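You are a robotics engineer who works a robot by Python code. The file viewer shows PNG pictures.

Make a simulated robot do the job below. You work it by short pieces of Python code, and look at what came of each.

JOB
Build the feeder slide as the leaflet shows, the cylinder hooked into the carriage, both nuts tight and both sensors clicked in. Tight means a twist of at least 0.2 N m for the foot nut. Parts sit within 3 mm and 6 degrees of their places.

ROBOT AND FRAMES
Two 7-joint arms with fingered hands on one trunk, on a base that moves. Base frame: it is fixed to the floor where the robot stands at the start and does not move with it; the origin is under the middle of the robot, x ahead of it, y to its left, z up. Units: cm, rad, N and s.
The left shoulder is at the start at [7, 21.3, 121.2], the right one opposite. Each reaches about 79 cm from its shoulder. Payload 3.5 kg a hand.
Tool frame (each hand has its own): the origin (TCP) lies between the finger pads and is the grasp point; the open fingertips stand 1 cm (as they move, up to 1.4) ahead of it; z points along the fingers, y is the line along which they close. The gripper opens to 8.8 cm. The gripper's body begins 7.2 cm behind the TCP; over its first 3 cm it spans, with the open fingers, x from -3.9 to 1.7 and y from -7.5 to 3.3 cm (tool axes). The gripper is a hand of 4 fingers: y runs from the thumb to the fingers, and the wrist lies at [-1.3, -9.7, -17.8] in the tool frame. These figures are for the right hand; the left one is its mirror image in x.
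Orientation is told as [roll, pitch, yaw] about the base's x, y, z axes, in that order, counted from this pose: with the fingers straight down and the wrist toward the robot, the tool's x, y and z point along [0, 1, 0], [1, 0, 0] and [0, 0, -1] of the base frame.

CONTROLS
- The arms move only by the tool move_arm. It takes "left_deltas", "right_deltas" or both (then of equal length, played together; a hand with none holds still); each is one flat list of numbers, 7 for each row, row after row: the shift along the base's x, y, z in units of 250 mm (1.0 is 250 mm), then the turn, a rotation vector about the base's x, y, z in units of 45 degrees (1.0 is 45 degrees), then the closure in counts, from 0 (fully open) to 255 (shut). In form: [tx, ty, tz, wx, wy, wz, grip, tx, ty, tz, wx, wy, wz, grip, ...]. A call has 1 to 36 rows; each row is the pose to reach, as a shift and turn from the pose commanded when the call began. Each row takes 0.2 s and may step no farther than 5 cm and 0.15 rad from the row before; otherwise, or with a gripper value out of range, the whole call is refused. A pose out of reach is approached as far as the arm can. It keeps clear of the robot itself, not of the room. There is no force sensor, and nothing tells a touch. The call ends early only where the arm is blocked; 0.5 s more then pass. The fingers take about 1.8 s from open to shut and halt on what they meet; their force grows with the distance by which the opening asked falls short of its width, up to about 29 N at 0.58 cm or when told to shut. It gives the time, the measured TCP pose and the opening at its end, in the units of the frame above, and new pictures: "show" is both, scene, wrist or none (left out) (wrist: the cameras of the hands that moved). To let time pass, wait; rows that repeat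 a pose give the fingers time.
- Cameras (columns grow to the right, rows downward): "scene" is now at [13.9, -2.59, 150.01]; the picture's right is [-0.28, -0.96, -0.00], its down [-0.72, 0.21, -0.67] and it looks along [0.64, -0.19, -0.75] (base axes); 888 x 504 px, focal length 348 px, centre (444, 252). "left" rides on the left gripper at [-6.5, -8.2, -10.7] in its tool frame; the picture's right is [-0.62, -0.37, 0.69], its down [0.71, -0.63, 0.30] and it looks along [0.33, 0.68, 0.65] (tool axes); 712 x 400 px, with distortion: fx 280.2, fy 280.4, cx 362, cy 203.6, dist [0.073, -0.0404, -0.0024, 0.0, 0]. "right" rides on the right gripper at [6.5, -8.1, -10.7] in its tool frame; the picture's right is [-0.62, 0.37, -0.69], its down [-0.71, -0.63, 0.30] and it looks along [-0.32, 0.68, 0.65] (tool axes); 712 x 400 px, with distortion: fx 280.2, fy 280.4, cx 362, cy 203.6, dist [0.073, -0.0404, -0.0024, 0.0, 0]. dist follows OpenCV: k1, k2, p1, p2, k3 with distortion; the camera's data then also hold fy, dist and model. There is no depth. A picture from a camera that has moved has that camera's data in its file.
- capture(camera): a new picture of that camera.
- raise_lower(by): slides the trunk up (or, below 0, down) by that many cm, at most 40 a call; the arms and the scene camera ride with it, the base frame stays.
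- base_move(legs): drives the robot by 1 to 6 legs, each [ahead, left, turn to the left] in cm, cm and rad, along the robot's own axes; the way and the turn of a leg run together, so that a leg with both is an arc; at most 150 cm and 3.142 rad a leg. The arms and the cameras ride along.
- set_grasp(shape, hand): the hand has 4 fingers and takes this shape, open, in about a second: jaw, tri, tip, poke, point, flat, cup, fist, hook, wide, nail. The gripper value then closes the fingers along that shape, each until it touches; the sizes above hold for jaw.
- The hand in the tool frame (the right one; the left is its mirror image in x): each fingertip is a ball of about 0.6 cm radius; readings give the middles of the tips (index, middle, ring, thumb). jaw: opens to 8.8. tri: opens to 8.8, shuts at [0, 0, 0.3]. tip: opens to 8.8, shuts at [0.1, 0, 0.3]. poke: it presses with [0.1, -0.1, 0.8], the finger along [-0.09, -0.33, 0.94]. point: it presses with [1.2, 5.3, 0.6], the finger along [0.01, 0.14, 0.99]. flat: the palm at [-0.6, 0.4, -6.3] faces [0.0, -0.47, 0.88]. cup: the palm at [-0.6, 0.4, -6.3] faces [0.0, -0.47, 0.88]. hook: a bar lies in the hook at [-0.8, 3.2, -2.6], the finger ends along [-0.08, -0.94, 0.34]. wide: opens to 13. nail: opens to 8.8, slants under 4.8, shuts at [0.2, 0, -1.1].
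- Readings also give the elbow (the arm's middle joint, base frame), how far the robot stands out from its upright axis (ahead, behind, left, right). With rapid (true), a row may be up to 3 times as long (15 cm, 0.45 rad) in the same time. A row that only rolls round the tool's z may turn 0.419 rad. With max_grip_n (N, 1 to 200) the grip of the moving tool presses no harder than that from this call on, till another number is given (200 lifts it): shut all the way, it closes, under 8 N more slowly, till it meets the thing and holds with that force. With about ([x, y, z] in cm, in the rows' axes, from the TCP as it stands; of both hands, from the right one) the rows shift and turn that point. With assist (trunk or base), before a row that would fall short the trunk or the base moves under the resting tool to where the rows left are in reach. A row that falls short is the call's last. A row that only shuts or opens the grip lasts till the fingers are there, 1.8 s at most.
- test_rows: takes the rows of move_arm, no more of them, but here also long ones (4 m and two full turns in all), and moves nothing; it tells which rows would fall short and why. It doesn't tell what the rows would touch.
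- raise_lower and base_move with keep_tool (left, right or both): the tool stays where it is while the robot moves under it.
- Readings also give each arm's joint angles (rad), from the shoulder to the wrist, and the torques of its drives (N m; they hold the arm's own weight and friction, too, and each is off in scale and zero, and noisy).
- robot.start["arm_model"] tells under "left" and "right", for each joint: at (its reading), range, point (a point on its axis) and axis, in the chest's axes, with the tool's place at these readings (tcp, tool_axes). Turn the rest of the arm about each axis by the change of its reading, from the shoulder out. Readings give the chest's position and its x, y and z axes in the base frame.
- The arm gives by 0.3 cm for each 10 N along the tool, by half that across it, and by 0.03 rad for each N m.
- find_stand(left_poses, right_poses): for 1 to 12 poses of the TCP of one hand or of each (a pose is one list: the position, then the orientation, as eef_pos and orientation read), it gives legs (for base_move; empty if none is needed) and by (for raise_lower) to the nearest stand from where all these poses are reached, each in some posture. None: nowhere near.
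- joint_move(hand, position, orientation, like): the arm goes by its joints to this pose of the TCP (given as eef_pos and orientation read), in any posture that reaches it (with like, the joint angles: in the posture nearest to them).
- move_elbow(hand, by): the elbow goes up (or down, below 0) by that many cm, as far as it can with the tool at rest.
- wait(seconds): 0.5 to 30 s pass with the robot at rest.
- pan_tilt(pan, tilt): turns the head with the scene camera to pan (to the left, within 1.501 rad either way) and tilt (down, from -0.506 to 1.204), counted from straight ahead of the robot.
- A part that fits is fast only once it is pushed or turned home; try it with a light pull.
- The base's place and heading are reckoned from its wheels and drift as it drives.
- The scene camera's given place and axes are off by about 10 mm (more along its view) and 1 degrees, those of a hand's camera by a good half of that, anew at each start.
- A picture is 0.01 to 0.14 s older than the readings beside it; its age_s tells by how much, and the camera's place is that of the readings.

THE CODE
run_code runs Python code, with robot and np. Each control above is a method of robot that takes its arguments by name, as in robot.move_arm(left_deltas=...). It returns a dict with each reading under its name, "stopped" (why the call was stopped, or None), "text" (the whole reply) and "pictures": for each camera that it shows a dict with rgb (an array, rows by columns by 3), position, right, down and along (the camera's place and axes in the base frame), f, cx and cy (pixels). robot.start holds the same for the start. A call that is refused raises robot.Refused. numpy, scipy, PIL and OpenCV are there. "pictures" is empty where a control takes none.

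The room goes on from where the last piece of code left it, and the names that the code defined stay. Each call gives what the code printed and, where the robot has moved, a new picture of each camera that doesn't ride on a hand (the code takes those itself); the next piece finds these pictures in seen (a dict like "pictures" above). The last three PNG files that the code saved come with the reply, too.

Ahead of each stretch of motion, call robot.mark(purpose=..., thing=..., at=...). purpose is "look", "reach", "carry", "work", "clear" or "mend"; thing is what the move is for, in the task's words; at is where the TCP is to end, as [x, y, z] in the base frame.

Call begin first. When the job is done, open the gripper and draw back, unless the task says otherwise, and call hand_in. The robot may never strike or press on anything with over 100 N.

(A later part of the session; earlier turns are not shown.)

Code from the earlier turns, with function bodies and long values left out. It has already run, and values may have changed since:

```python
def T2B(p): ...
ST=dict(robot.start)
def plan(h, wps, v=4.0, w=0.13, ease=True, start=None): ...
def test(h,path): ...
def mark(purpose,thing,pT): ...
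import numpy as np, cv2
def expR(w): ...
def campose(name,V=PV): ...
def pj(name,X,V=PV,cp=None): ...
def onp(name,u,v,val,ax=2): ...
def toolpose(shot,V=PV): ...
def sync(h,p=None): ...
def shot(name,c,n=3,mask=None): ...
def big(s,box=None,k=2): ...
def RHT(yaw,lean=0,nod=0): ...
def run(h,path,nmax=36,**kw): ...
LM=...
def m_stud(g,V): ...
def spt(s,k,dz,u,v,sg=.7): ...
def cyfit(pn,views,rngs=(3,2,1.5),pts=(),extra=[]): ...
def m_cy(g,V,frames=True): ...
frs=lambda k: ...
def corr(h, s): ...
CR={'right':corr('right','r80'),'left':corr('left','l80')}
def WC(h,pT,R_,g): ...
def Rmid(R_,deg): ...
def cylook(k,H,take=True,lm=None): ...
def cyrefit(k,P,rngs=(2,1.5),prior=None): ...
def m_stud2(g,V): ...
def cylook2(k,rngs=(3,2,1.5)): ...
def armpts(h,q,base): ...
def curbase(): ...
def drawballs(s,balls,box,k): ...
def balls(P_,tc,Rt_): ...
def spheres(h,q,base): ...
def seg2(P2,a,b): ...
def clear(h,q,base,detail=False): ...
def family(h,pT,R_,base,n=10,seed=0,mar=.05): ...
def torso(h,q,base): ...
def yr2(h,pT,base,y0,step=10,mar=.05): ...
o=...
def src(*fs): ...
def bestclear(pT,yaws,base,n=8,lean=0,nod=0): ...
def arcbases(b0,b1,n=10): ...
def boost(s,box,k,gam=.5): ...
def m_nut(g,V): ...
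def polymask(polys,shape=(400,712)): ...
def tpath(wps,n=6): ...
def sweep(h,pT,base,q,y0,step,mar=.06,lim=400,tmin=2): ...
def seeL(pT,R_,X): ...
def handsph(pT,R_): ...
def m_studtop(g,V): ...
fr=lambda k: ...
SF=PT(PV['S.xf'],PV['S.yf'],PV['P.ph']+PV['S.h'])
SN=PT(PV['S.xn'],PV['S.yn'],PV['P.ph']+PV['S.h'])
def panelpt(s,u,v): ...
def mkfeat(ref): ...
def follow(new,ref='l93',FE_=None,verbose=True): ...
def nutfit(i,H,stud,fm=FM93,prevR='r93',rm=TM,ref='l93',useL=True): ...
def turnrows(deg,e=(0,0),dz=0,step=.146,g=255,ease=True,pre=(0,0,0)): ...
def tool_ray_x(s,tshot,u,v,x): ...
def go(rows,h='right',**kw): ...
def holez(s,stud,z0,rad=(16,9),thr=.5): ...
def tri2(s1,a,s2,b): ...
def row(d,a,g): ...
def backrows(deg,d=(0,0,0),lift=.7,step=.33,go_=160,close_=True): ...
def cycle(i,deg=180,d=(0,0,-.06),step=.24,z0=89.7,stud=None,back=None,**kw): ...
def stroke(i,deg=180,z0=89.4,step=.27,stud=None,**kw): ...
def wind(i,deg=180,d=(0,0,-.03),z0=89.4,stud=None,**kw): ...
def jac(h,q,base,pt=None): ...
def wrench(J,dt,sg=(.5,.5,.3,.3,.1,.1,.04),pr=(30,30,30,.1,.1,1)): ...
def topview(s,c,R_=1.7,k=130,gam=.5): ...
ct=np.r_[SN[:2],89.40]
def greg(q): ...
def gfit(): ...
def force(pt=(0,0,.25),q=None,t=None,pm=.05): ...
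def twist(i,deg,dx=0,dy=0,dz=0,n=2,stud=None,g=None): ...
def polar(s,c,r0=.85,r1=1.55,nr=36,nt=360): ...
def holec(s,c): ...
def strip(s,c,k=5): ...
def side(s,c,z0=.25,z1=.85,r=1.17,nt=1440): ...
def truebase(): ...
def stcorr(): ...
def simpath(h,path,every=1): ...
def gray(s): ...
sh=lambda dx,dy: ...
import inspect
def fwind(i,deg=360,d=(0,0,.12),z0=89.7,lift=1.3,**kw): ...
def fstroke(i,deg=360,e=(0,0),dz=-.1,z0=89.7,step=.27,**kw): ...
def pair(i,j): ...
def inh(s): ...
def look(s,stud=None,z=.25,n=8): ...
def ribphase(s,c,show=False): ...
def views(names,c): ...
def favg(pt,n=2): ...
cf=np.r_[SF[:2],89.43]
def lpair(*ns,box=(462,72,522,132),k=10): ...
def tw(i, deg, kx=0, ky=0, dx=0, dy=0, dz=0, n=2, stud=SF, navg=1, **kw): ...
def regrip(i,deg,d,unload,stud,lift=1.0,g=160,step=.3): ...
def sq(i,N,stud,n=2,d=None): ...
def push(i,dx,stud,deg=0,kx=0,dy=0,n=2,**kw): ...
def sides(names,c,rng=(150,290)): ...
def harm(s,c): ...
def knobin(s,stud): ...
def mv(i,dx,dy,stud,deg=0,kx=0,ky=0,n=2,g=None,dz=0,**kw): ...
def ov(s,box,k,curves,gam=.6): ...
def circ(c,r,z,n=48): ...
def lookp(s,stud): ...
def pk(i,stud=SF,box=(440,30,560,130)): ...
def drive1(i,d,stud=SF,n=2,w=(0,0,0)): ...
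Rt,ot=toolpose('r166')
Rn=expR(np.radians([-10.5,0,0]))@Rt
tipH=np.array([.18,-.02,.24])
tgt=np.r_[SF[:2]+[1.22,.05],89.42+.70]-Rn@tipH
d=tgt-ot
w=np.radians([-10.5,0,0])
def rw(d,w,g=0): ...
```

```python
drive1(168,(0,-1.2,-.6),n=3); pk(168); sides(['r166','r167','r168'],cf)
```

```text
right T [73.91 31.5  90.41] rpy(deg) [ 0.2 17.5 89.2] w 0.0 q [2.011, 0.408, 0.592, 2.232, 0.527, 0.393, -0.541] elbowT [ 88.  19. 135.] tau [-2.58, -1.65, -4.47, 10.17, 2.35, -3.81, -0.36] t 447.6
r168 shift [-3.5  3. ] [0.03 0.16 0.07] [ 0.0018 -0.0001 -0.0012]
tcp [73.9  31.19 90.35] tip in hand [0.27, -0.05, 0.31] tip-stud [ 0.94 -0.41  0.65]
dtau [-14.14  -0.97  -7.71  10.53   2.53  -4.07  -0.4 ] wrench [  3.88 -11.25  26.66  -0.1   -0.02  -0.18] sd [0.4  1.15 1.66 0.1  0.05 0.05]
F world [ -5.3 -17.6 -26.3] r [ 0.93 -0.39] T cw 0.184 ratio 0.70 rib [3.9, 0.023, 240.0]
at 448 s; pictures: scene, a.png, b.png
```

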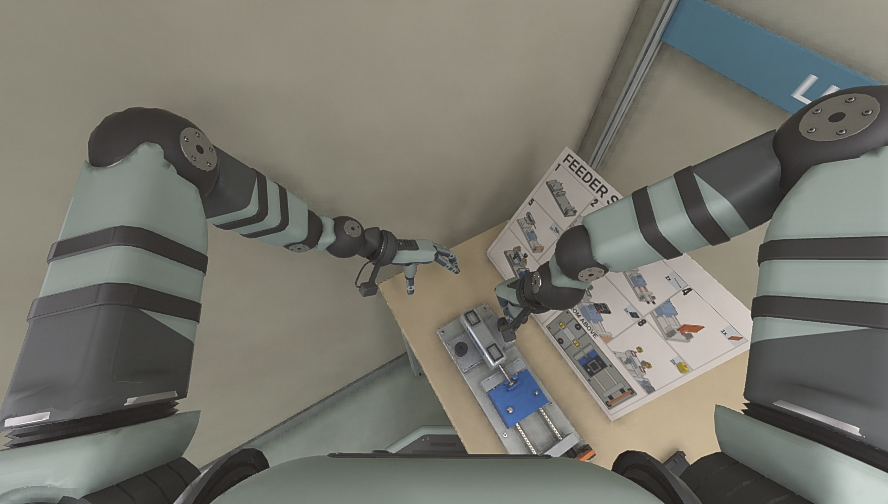

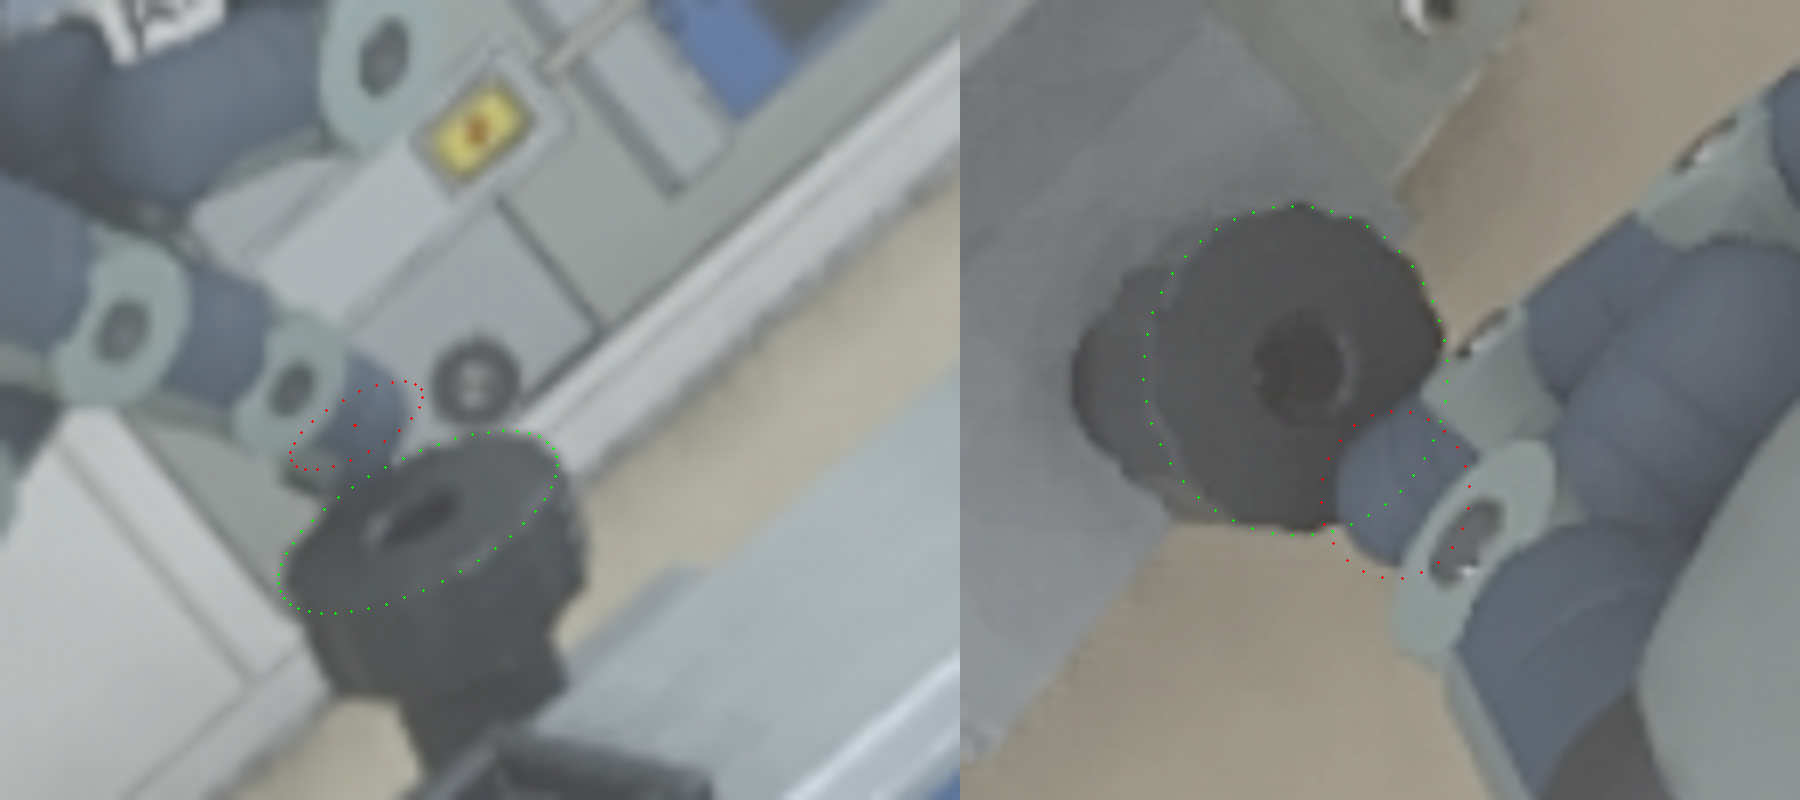

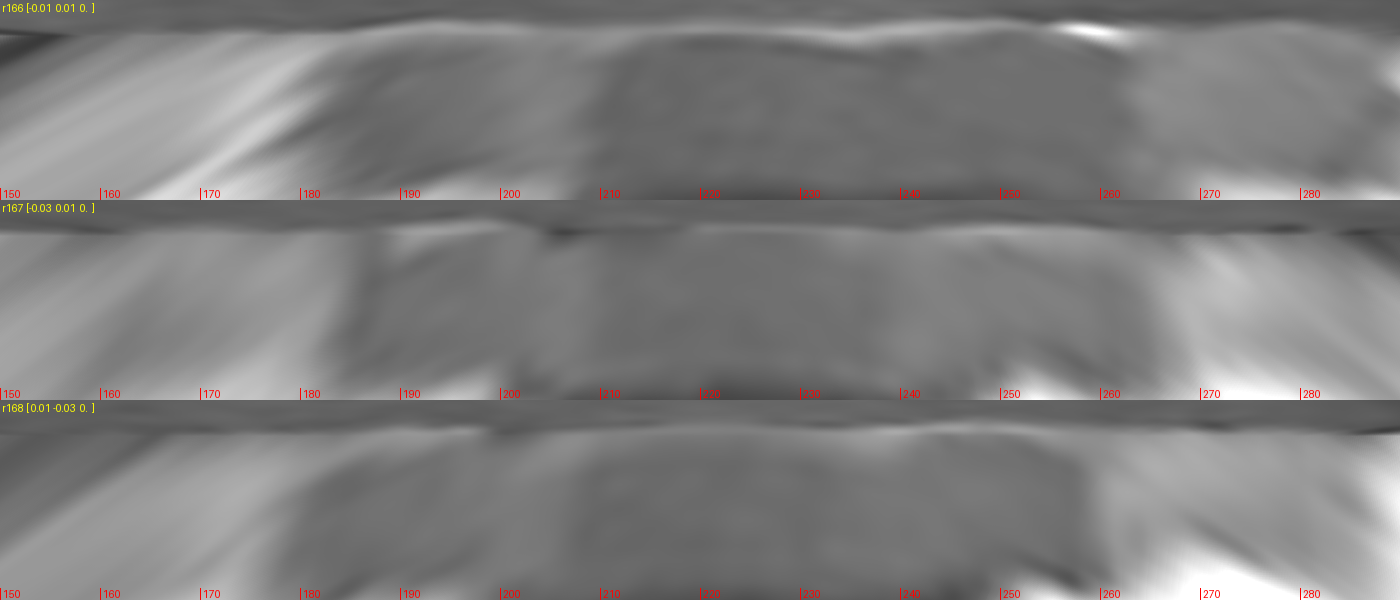

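```python
drive1(169,(0,-1.0,-.42),n=3); pk(169); sides(['r167','r168','r169'],cf)
```

```text
STOPPED stopped in row 3 (right hand): the arm was blocked; the commanded pose is now the measured one
right T [74.07 31.06 90.77] rpy(deg) [ 0.4 16.1 89. ] w 0.0 q [2.026, 0.426, 0.583, 2.267, 0.515, 0.426, -0.543] elbowT [ 89.  18. 135.] tau [9.15, -1.26, 1.6, 0.82, 0.28, -0.15, -0.03] t 449.0
r169 shift [-2.5  3.5] [-0.02  0.15  0.09] [ 0.0037 -0.0017 -0.0007]
tcp [74.   30.74 90.72] tip in hand [0.1, 0.61, 0.4] tip-stud [ 1.24 -0.25  0.75]
dtau [-2.21 -0.5  -1.59  1.09  0.47 -0.42 -0.07] wrench [-0.01  0.2   6.14 -0.02 -0.   -0.03] sd [0.4  1.21 1.73 0.1  0.05 0.05]
F world [ -0.9  -0.3 -10.2] r [ 1.27 -0.24] T cw 0.006 ratio 0.09 rib [1.2, 0.016, 249.0]
at 449 s; pictures: scene, a.png, b.png
```

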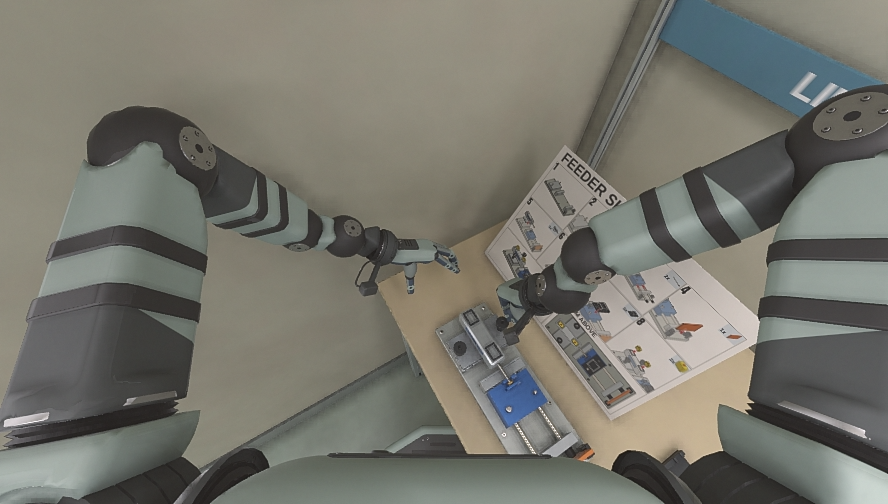

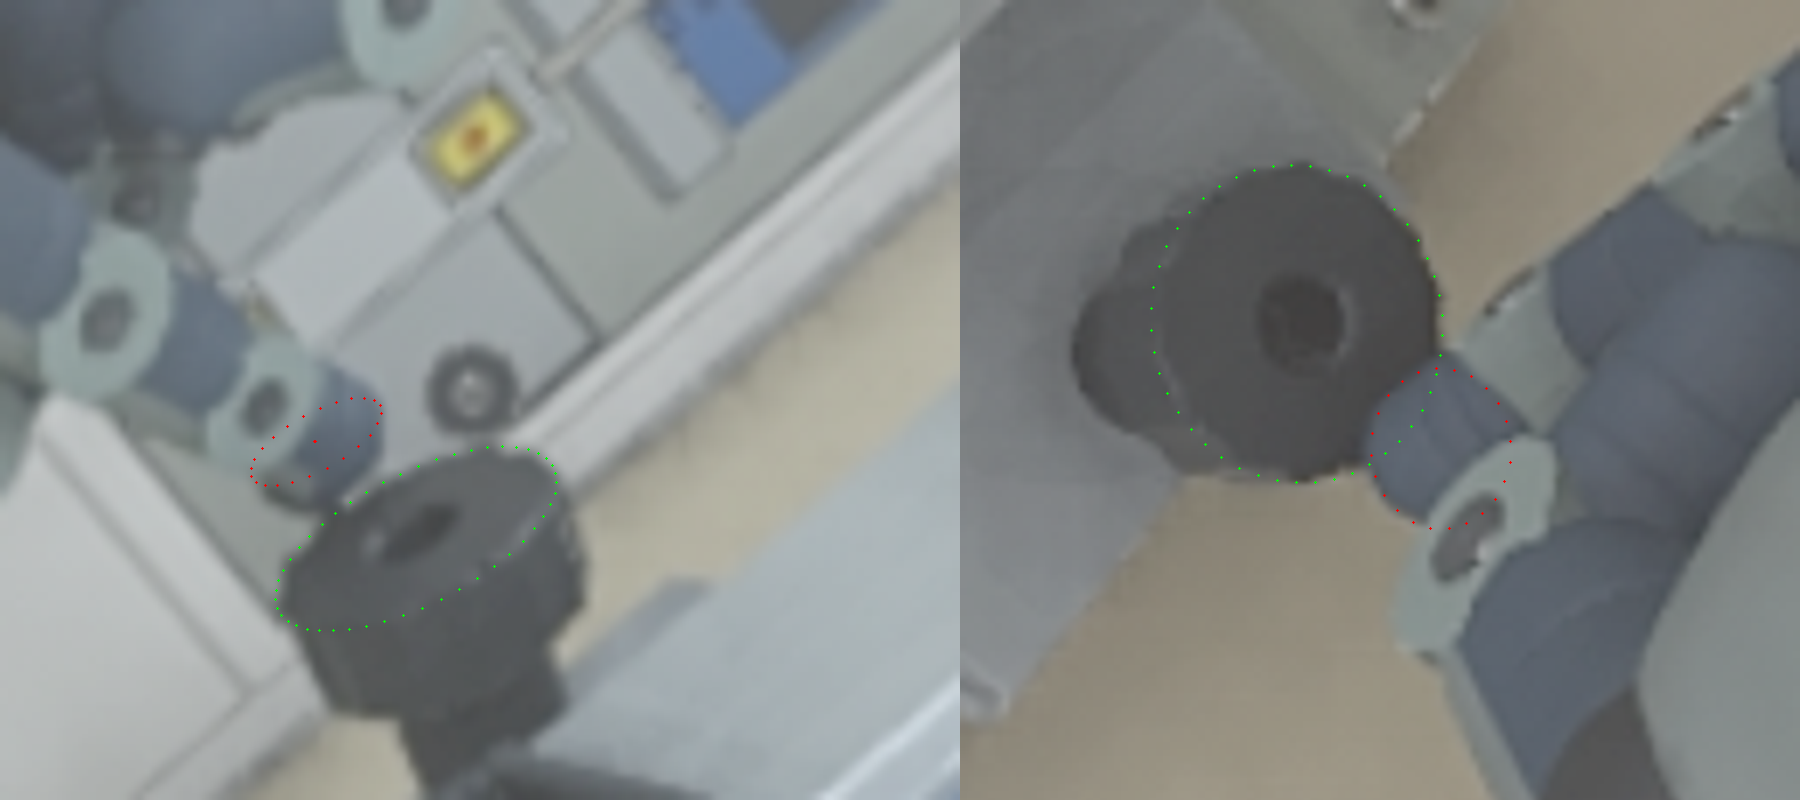

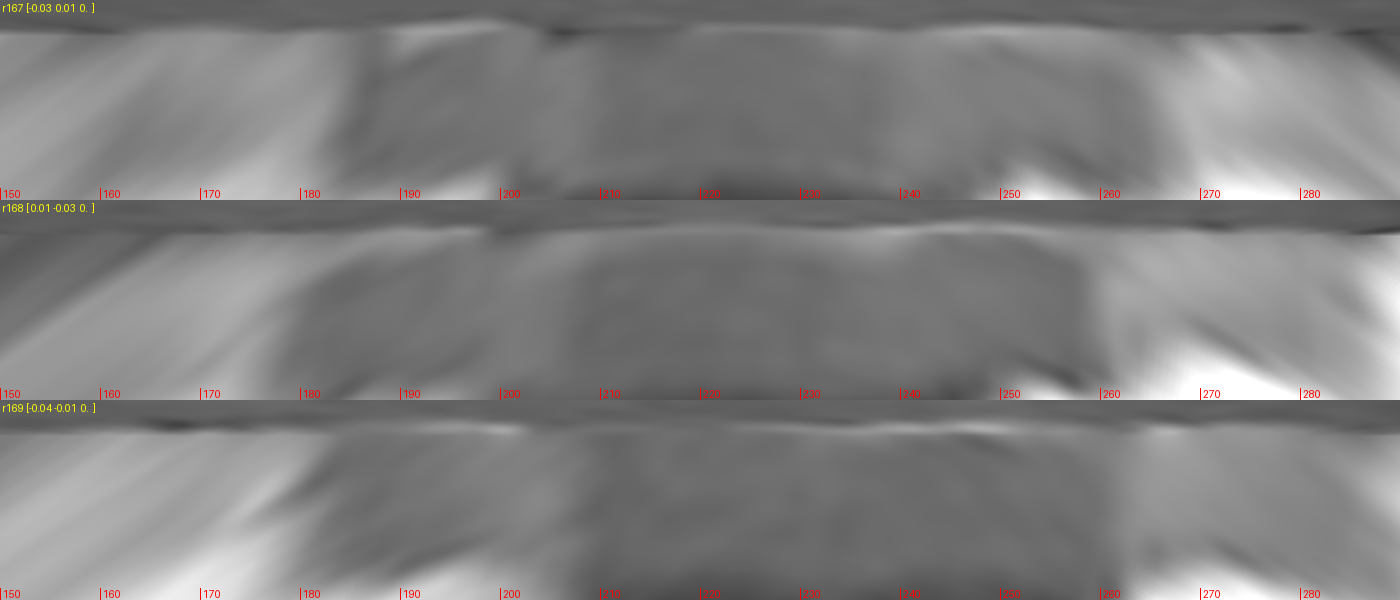

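```python
CR['right']=corr('right','r169'); Rt,ot=toolpose('r169'); Rn=RHT(90,0,0); Rn=expR(np.radians([-18.5,0,0]))@Rn; print(Rn.round(2),Rt.round(2))
tgt=np.r_[SN[:2]+[1.2,.25],89.43+.70]-Rn@tipH
mark('reach','foot nut 1 (tighten)',tgt)
path=plan('right',[WC('right',ot+[-.3,.3,1.8],Rn,0),WC('right',[68.5,31.9,93.0],Rn,0),WC('right',tgt+[.3,0,1.9],Rn,0),WC('right',tgt+[0,0,.7],Rn,0)],v=2.5)
print(len(path)); simpath('right',path,3)
test('right',path)
```

```text
[[-1.    0.    0.  ]
 [ 0.    0.95 -0.32]
 [-0.   -0.32 -0.95]] [[-1.    0.03 -0.01]
 [ 0.03  0.96 -0.27]
 [ 0.01 -0.27 -0.96]]
7
0 [73.9 31.2 92.2] [ 2.06  0.39  0.61  2.23  0.54  0.33 -0.53] 0.0 [ 88.  18. 136.] {'panel': (8.1, 7), 'wedge': (16.1, 3), 'wall': (23.4, 0)} 13.7
3 [68.  32.1 93. ] [ 2.06  0.19  0.74  2.24  0.63  0.31 -0.28] 0.0 [ 84.  22. 137.] {'panel': (13.6, 7), 'wedge': (22.0, 4), 'wall': (28.0, 0)} 11.6
6 [64.6 31.9 91.1] [ 1.99  0.06  0.78  2.22  0.67  0.38 -0.16] 0.01 [ 81.  25. 135.] {'panel': (15.6, 7), 'wedge': (25.3, 3), 'wall': (31.0, 0)} 9.7
every row is in reach
right fingertips at the last pose, as now bent (base frame): [[71.5, 9.0, 90.3], [72.6, 9.2, 94.7], [73.8, 8.7, 95.4], [71.3, 9.5, 94.3]]
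at 449 s; pictures: scene
```

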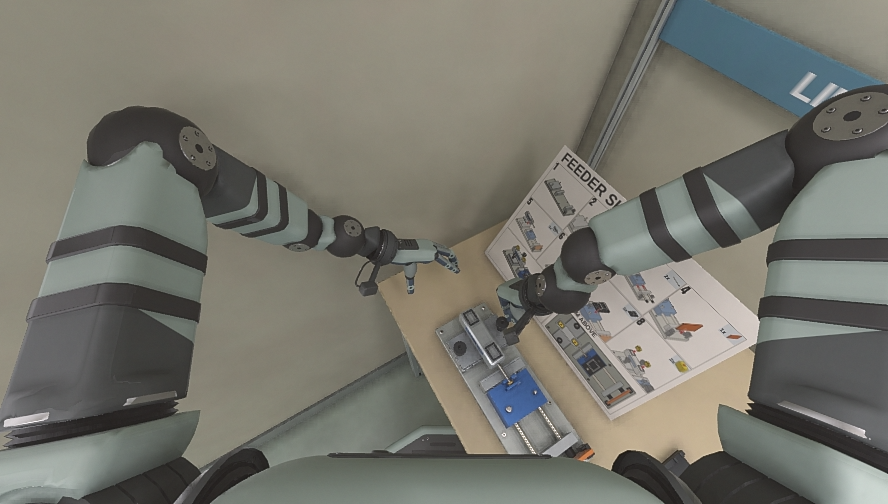

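```python
run('right',path); sync('right')
Rt,ot,tip=lookp('r170',SN); F0=force((.2,0,.9)); shot('l170','left',6,mask=LM); follow('l170'); print(ribphase('r170',ct)); pk(170,SN,(590,50,710,150)); sides(['r170'],ct)
big('l170').save('c.png')
```

```text
right T [64.57 31.93 90.94] rpy(deg) [ 0.1 18.6 90.8] w 0.0 q [2.002, 0.056, 0.757, 2.257, 0.658, 0.407, -0.134] elbowT [ 80.  26. 135.] tau [10.68, 0.44, 2.57, -0.12, -0.07, 0.43, 0.07] t 450.9
r170 shift [-0.5 -1. ] [ 0.08 -0.03 -0.02] [ 0.0005 -0.0014  0.0016]
tcp [64.57 31.65 90.84] tip in hand [0.2, -0.04, 0.21] tip-stud [1.25 0.16 1.24]
dtau [-0.22 -0.5  -0.46  0.33 -0.08  0.12  0.03] wrench [ 0.38  1.67  2.74 -0.03  0.    0.02] sd [0.37 1.15 1.69 0.1  0.05 0.05]
l170 follow n 17 res 0.08 1.49
(np.float64(19.8), np.float64(0.015), 297)
at 451 s; pictures: scene, a.png, b.png, c.png
```

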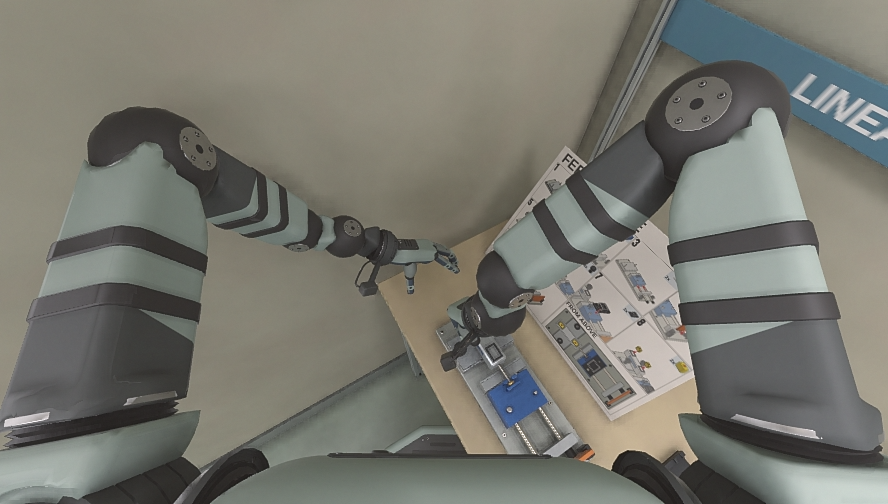

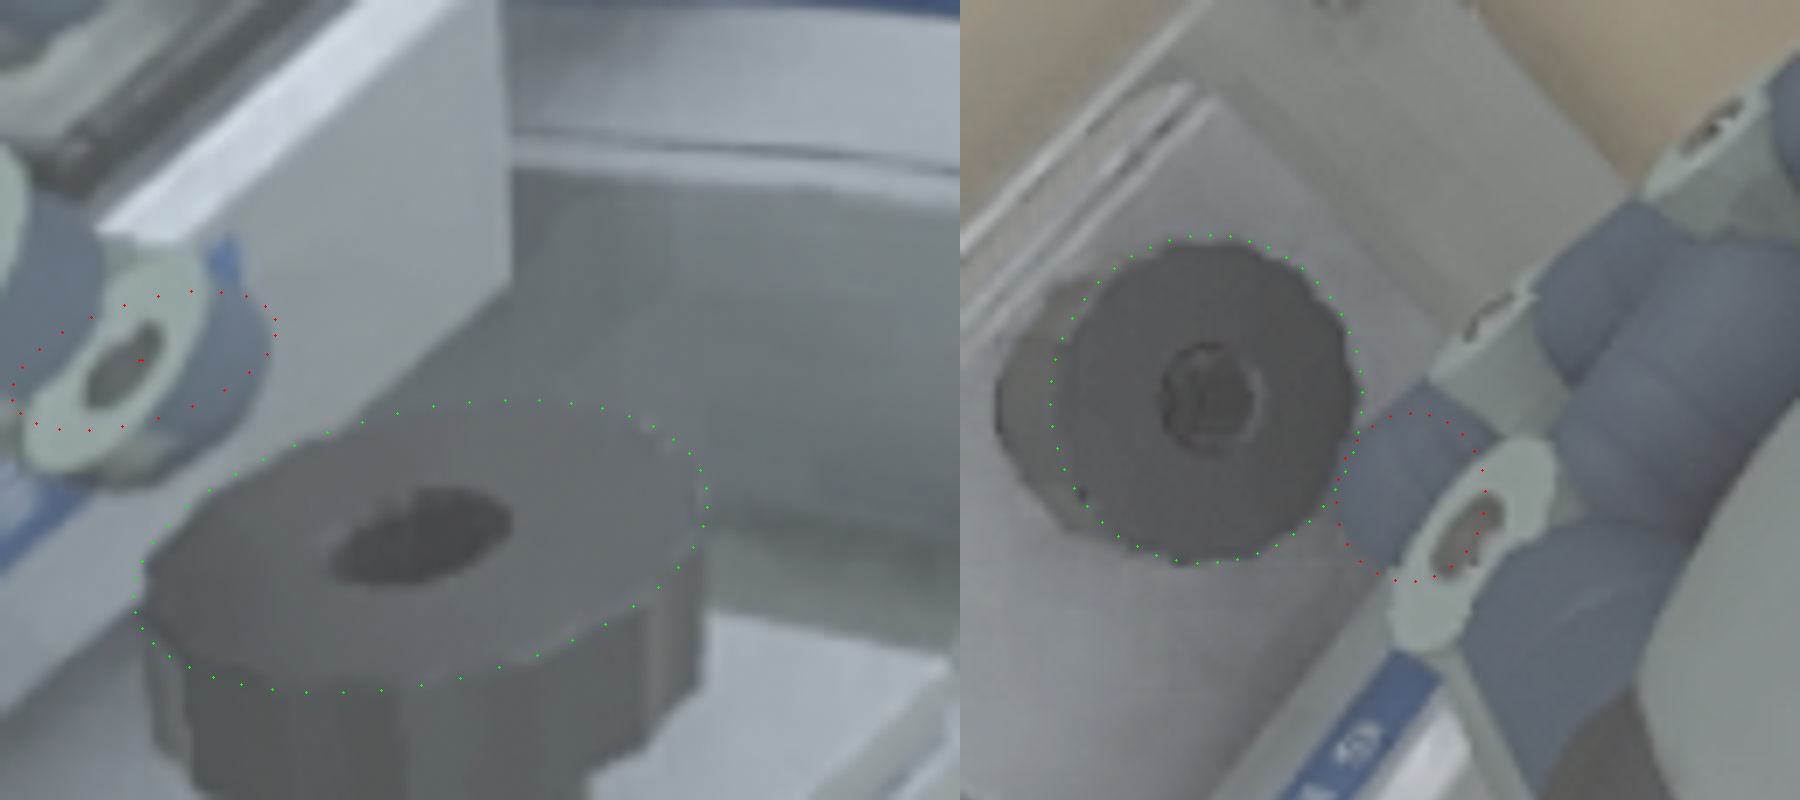

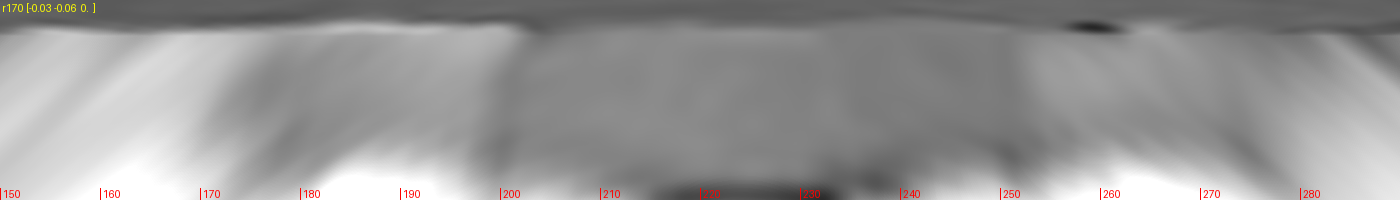

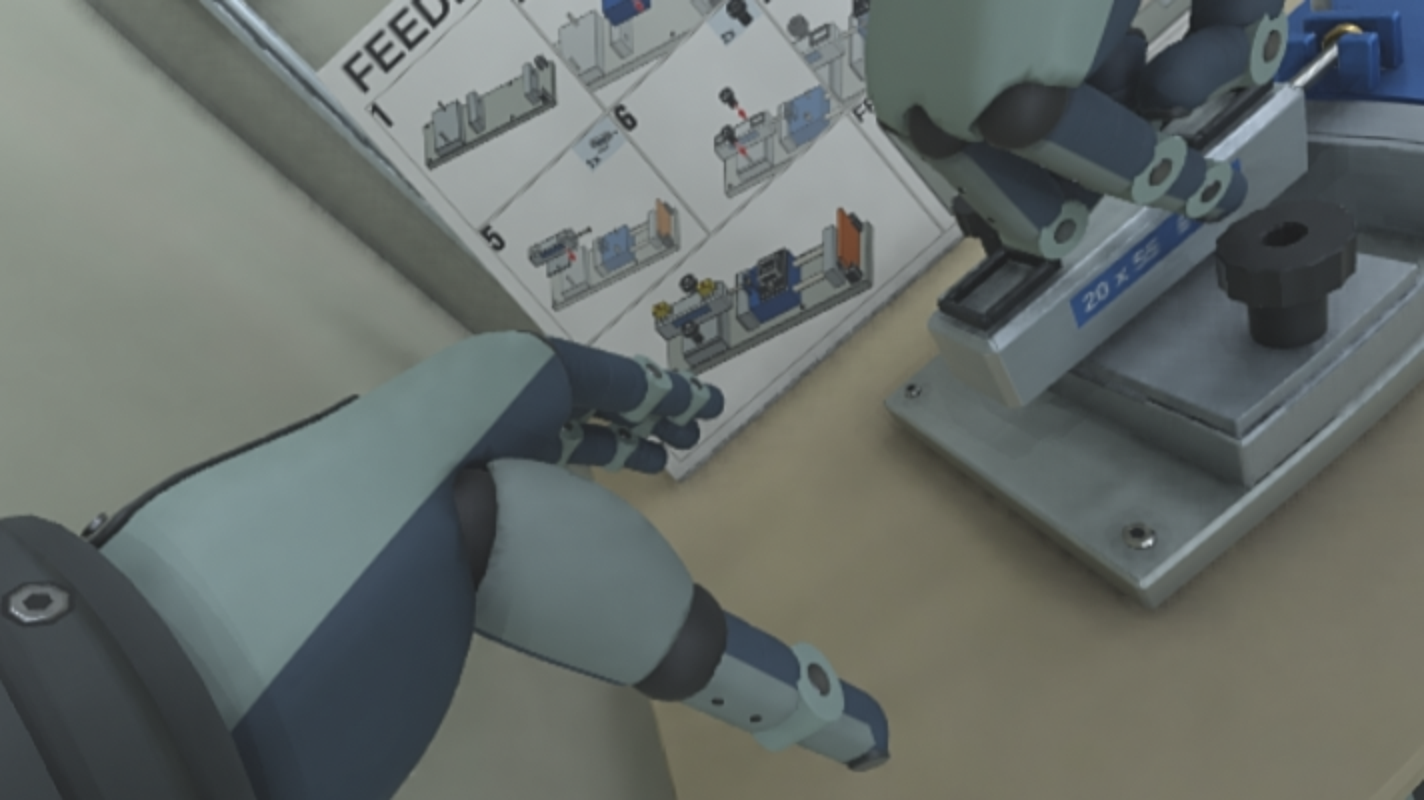

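```python
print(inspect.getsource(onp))
o=campose('l170')[0]
for uv,X in (((532,115),64.75),((502,120),66.2),((510,128),66.2)):
    p=onp('l170',uv,90.0); p=np.array(p).ravel(); dv=p-o; print(uv,(o+dv*(X-o[0])/dv[0]).round(2))
```

```text
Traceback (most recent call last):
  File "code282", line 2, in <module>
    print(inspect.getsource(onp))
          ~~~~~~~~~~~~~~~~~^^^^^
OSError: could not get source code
at 451 s; pictures: none, as the robot has not moved
```

```python
from scipy.optimize import least_squares
def onX(s,uv,X,ax=0,x0=(67,33,90)):
    def f(v):
        p=np.insert(v,ax,X); return pj(s,p)[0]-np.array(uv)
    return np.insert(least_squares(f,np.delete(np.array(x0,float),ax)).x,ax,X)
for uv,X in (((532,115),64.75),((502,120),66.2),((510,127),66.2)): print(uv,onX('l170',uv,X).round(2))
boost('l170',(460,60,580,170),8,.6).save('a.png')
```

```text
(532, 115) [64.75 35.07 92.4 ]
(502, 120) [66.2  35.53 92.17]
(510, 127) [66.2  35.27 91.47]
at 451 s; pictures: a.png
```

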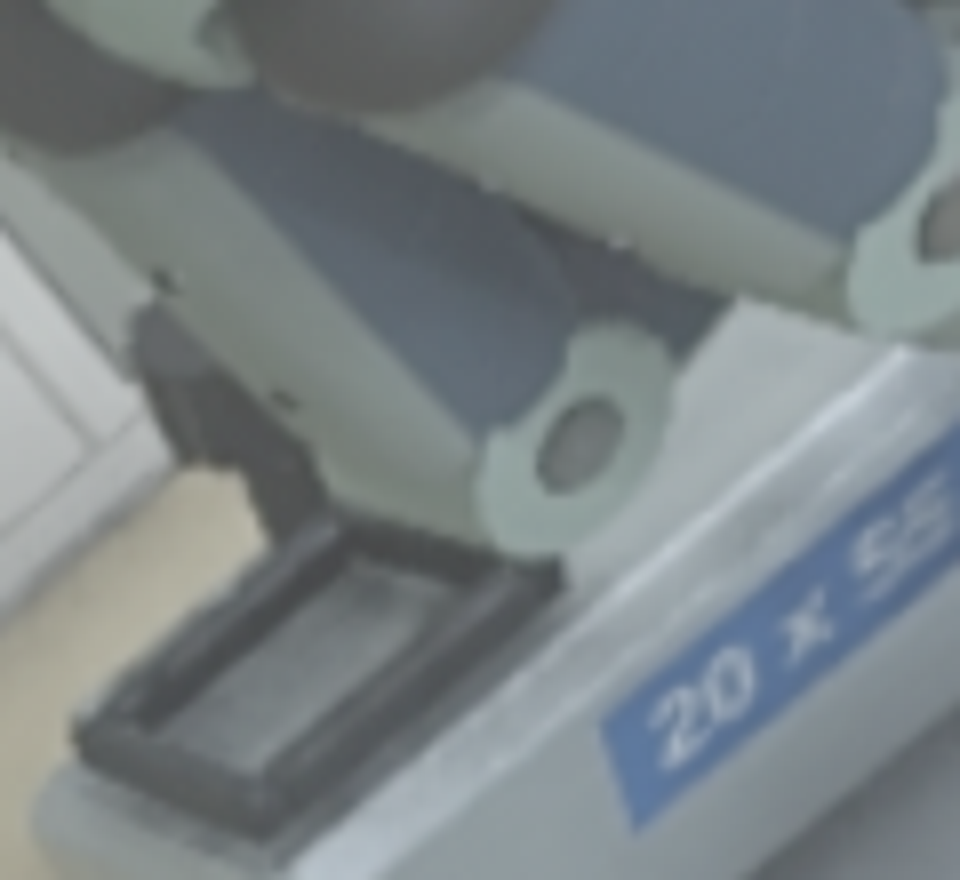

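```python
mark('work','foot nut 1 (tighten)',np.r_[SN[:2]+[1.2,-.3],90.3])
d=np.array([-.1,.15,-.55]); z3=(0,0,0)
go(rw(d*[1,1,.5],z3)+rw(d,z3)+rw(d+[0,-.05,-.35],z3)+rw(d+[0,-.55,-.7],z3)+rw(d+[0,-1.1,-1.0],z3)+rw(d+[0,-1.5,-1.2],z3))
def read1(i,stud):
    Rt,ot,tip=lookp(f'r{i}',stud); t=np.array(ST['right_fingertips'][0]); wr=force(t+[0,0,.7]); F=Rt@(wr[:3]-F0[:3]); c=holec(f'r{i}',np.r_[stud[:2],89.42]); r_=tip[:2]-c[:2]
    print('F world',F.round(1),'r',r_.round(2),'T cw %.3f'%(-(r_[0]*F[1]-r_[1]*F[0])/100),'ratio %.2f'%(np.hypot(*F[:2])/abs(F[2])),'rib',[float(x) for x in ribphase(f'r{i}',np.r_[stud[:2],89.42])])
    shot(f'l{i}','left',6,mask=LM); follow(f'l{i}',verbose=False)
read1(171,SN); pk(171,SN,(590,50,710,150)); sides(['l170','l171'],ct,rng=(50,190))
```

```text
right T [64.37 32.   90.31] rpy(deg) [ 0.3 17.4 90.7] w 0.0 q [1.972, 0.063, 0.752, 2.264, 0.66, 0.464, -0.138] elbowT [ 80.  26. 134.] tau [-1.62, -2.25, -2.07, 11.98, 0.26, -4.71, -0.26] t 452.6
r171 shift [-2.  -0.5] [0.1  0.02 0.02] [ 0.0016 -0.0019  0.0014]
tcp [64.43 31.67 90.2 ] tip in hand [0.19, -0.24, 0.23] tip-stud [ 1.12 -0.01  0.63]
dtau [-12.5   -3.06  -5.12  12.23   0.26  -5.02  -0.3 ] wrench [  3.44 -17.08  21.94  -0.1   -0.    -0.05] sd [0.37 1.15 1.74 0.1  0.05 0.05]
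F world [ -3.1 -23.6 -12.7] r [1.09 0.01] T cw 0.257 ratio 1.87 rib [20.0, 0.019, 264.0]
at 453 s; pictures: scene, a.png, b.png
```

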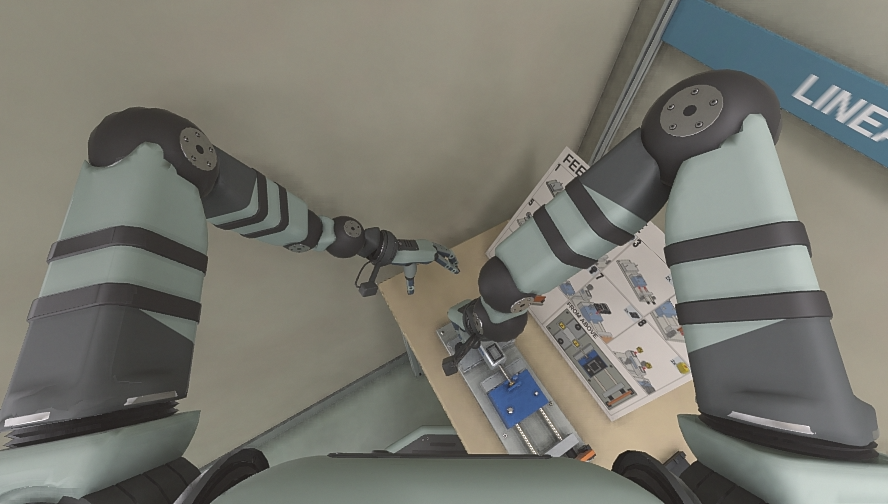

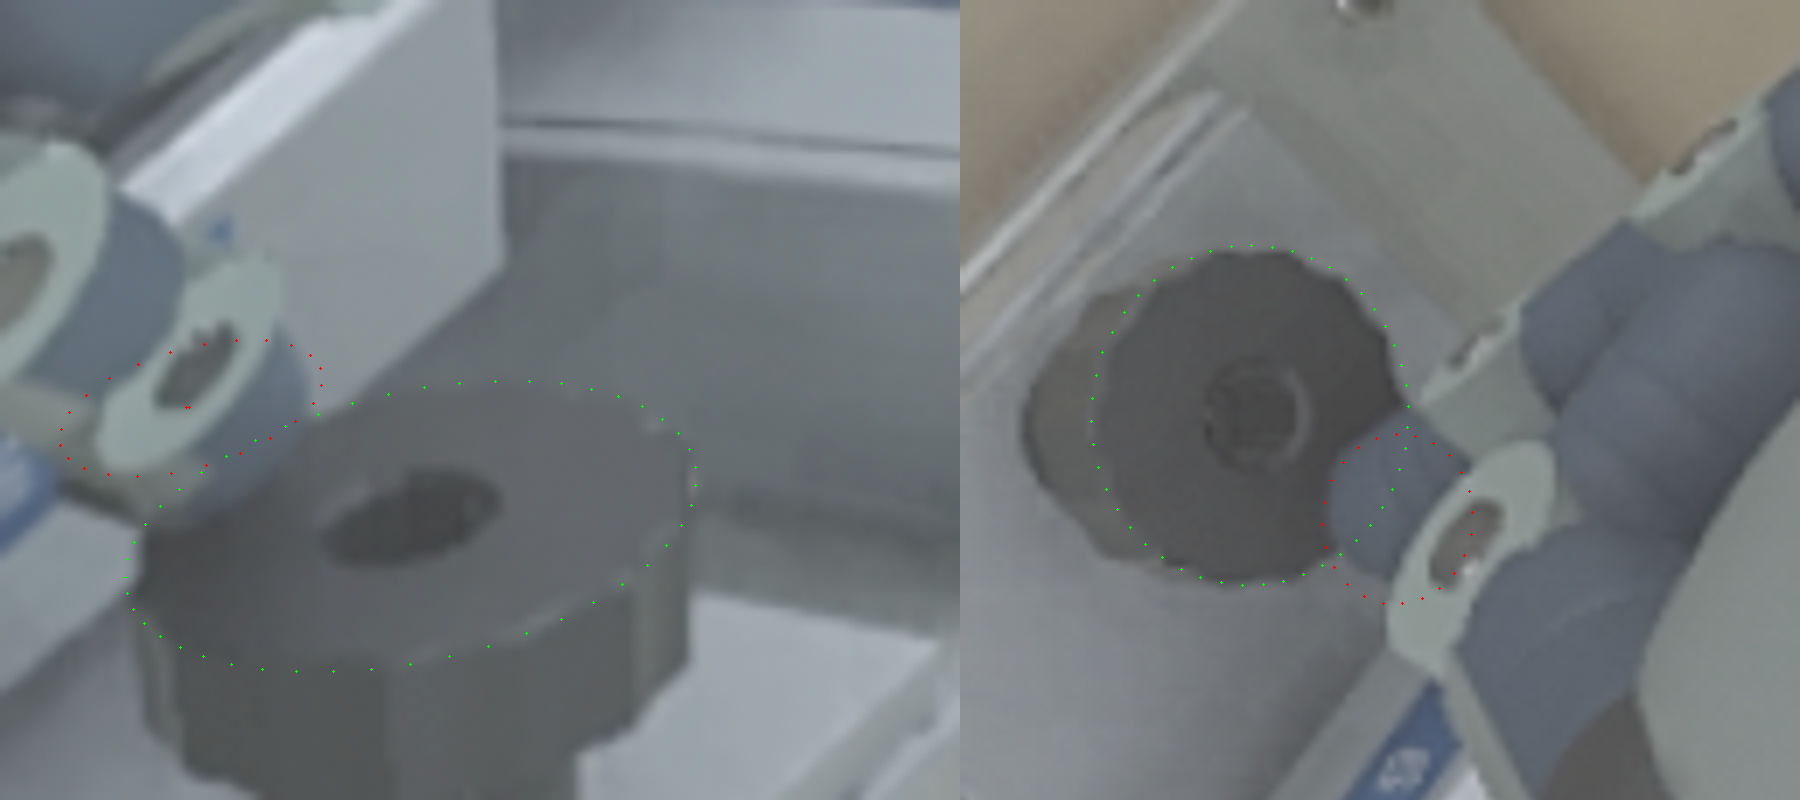

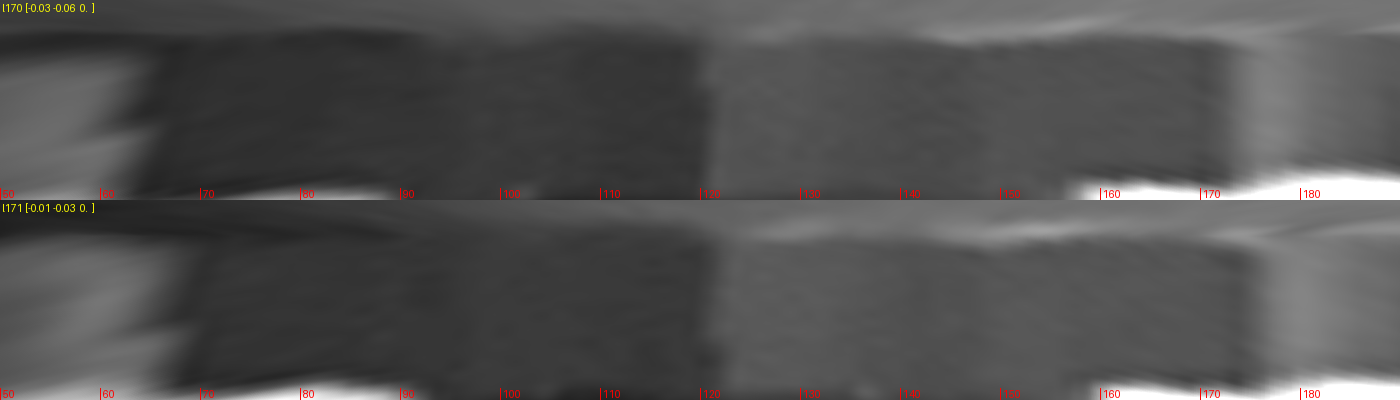

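```python
go(rw((0,-.25,-.35),z3)+rw((0,-.5,-.6),z3)); read1(172,SN); pk(172,SN,(590,50,710,150)); sides(['l170','l171','l172'],ct,rng=(50,190))
```

```text
STOPPED stopped in row 2 (right hand): the arm was blocked; the commanded pose is now the measured one
right T [64.61 31.82 90.38] rpy(deg) [ 0.3 16.4 90.4] w 0.0 q [1.977, 0.065, 0.749, 2.272, 0.654, 0.478, -0.133] elbowT [ 81.  26. 135.] tau [9.9, -0.39, 2.5, 0.68, -0.2, -0.11, 0.0] t 453.8
r172 shift [-1.5  0. ] [0.05 0.   0.08] [ 0.0015 -0.0009 -0.    ]
tcp [64.62 31.47 90.33] tip in hand [0.05, 0.24, 0.31] tip-stud [1.44 0.23 0.54]
dtau [-0.95 -1.2  -0.53  0.92 -0.2  -0.43 -0.04] wrench [ 1.08 -0.27  3.69 -0.01 -0.   -0.06] sd [0.36 1.18 1.75 0.1  0.05 0.05]
F world [-0.7 -2.1 -0.4] r [1.46 0.25] T cw 0.029 ratio 6.06 rib [19.3, 0.023, 287.0]
at 454 s; pictures: scene, a.png, b.png
```

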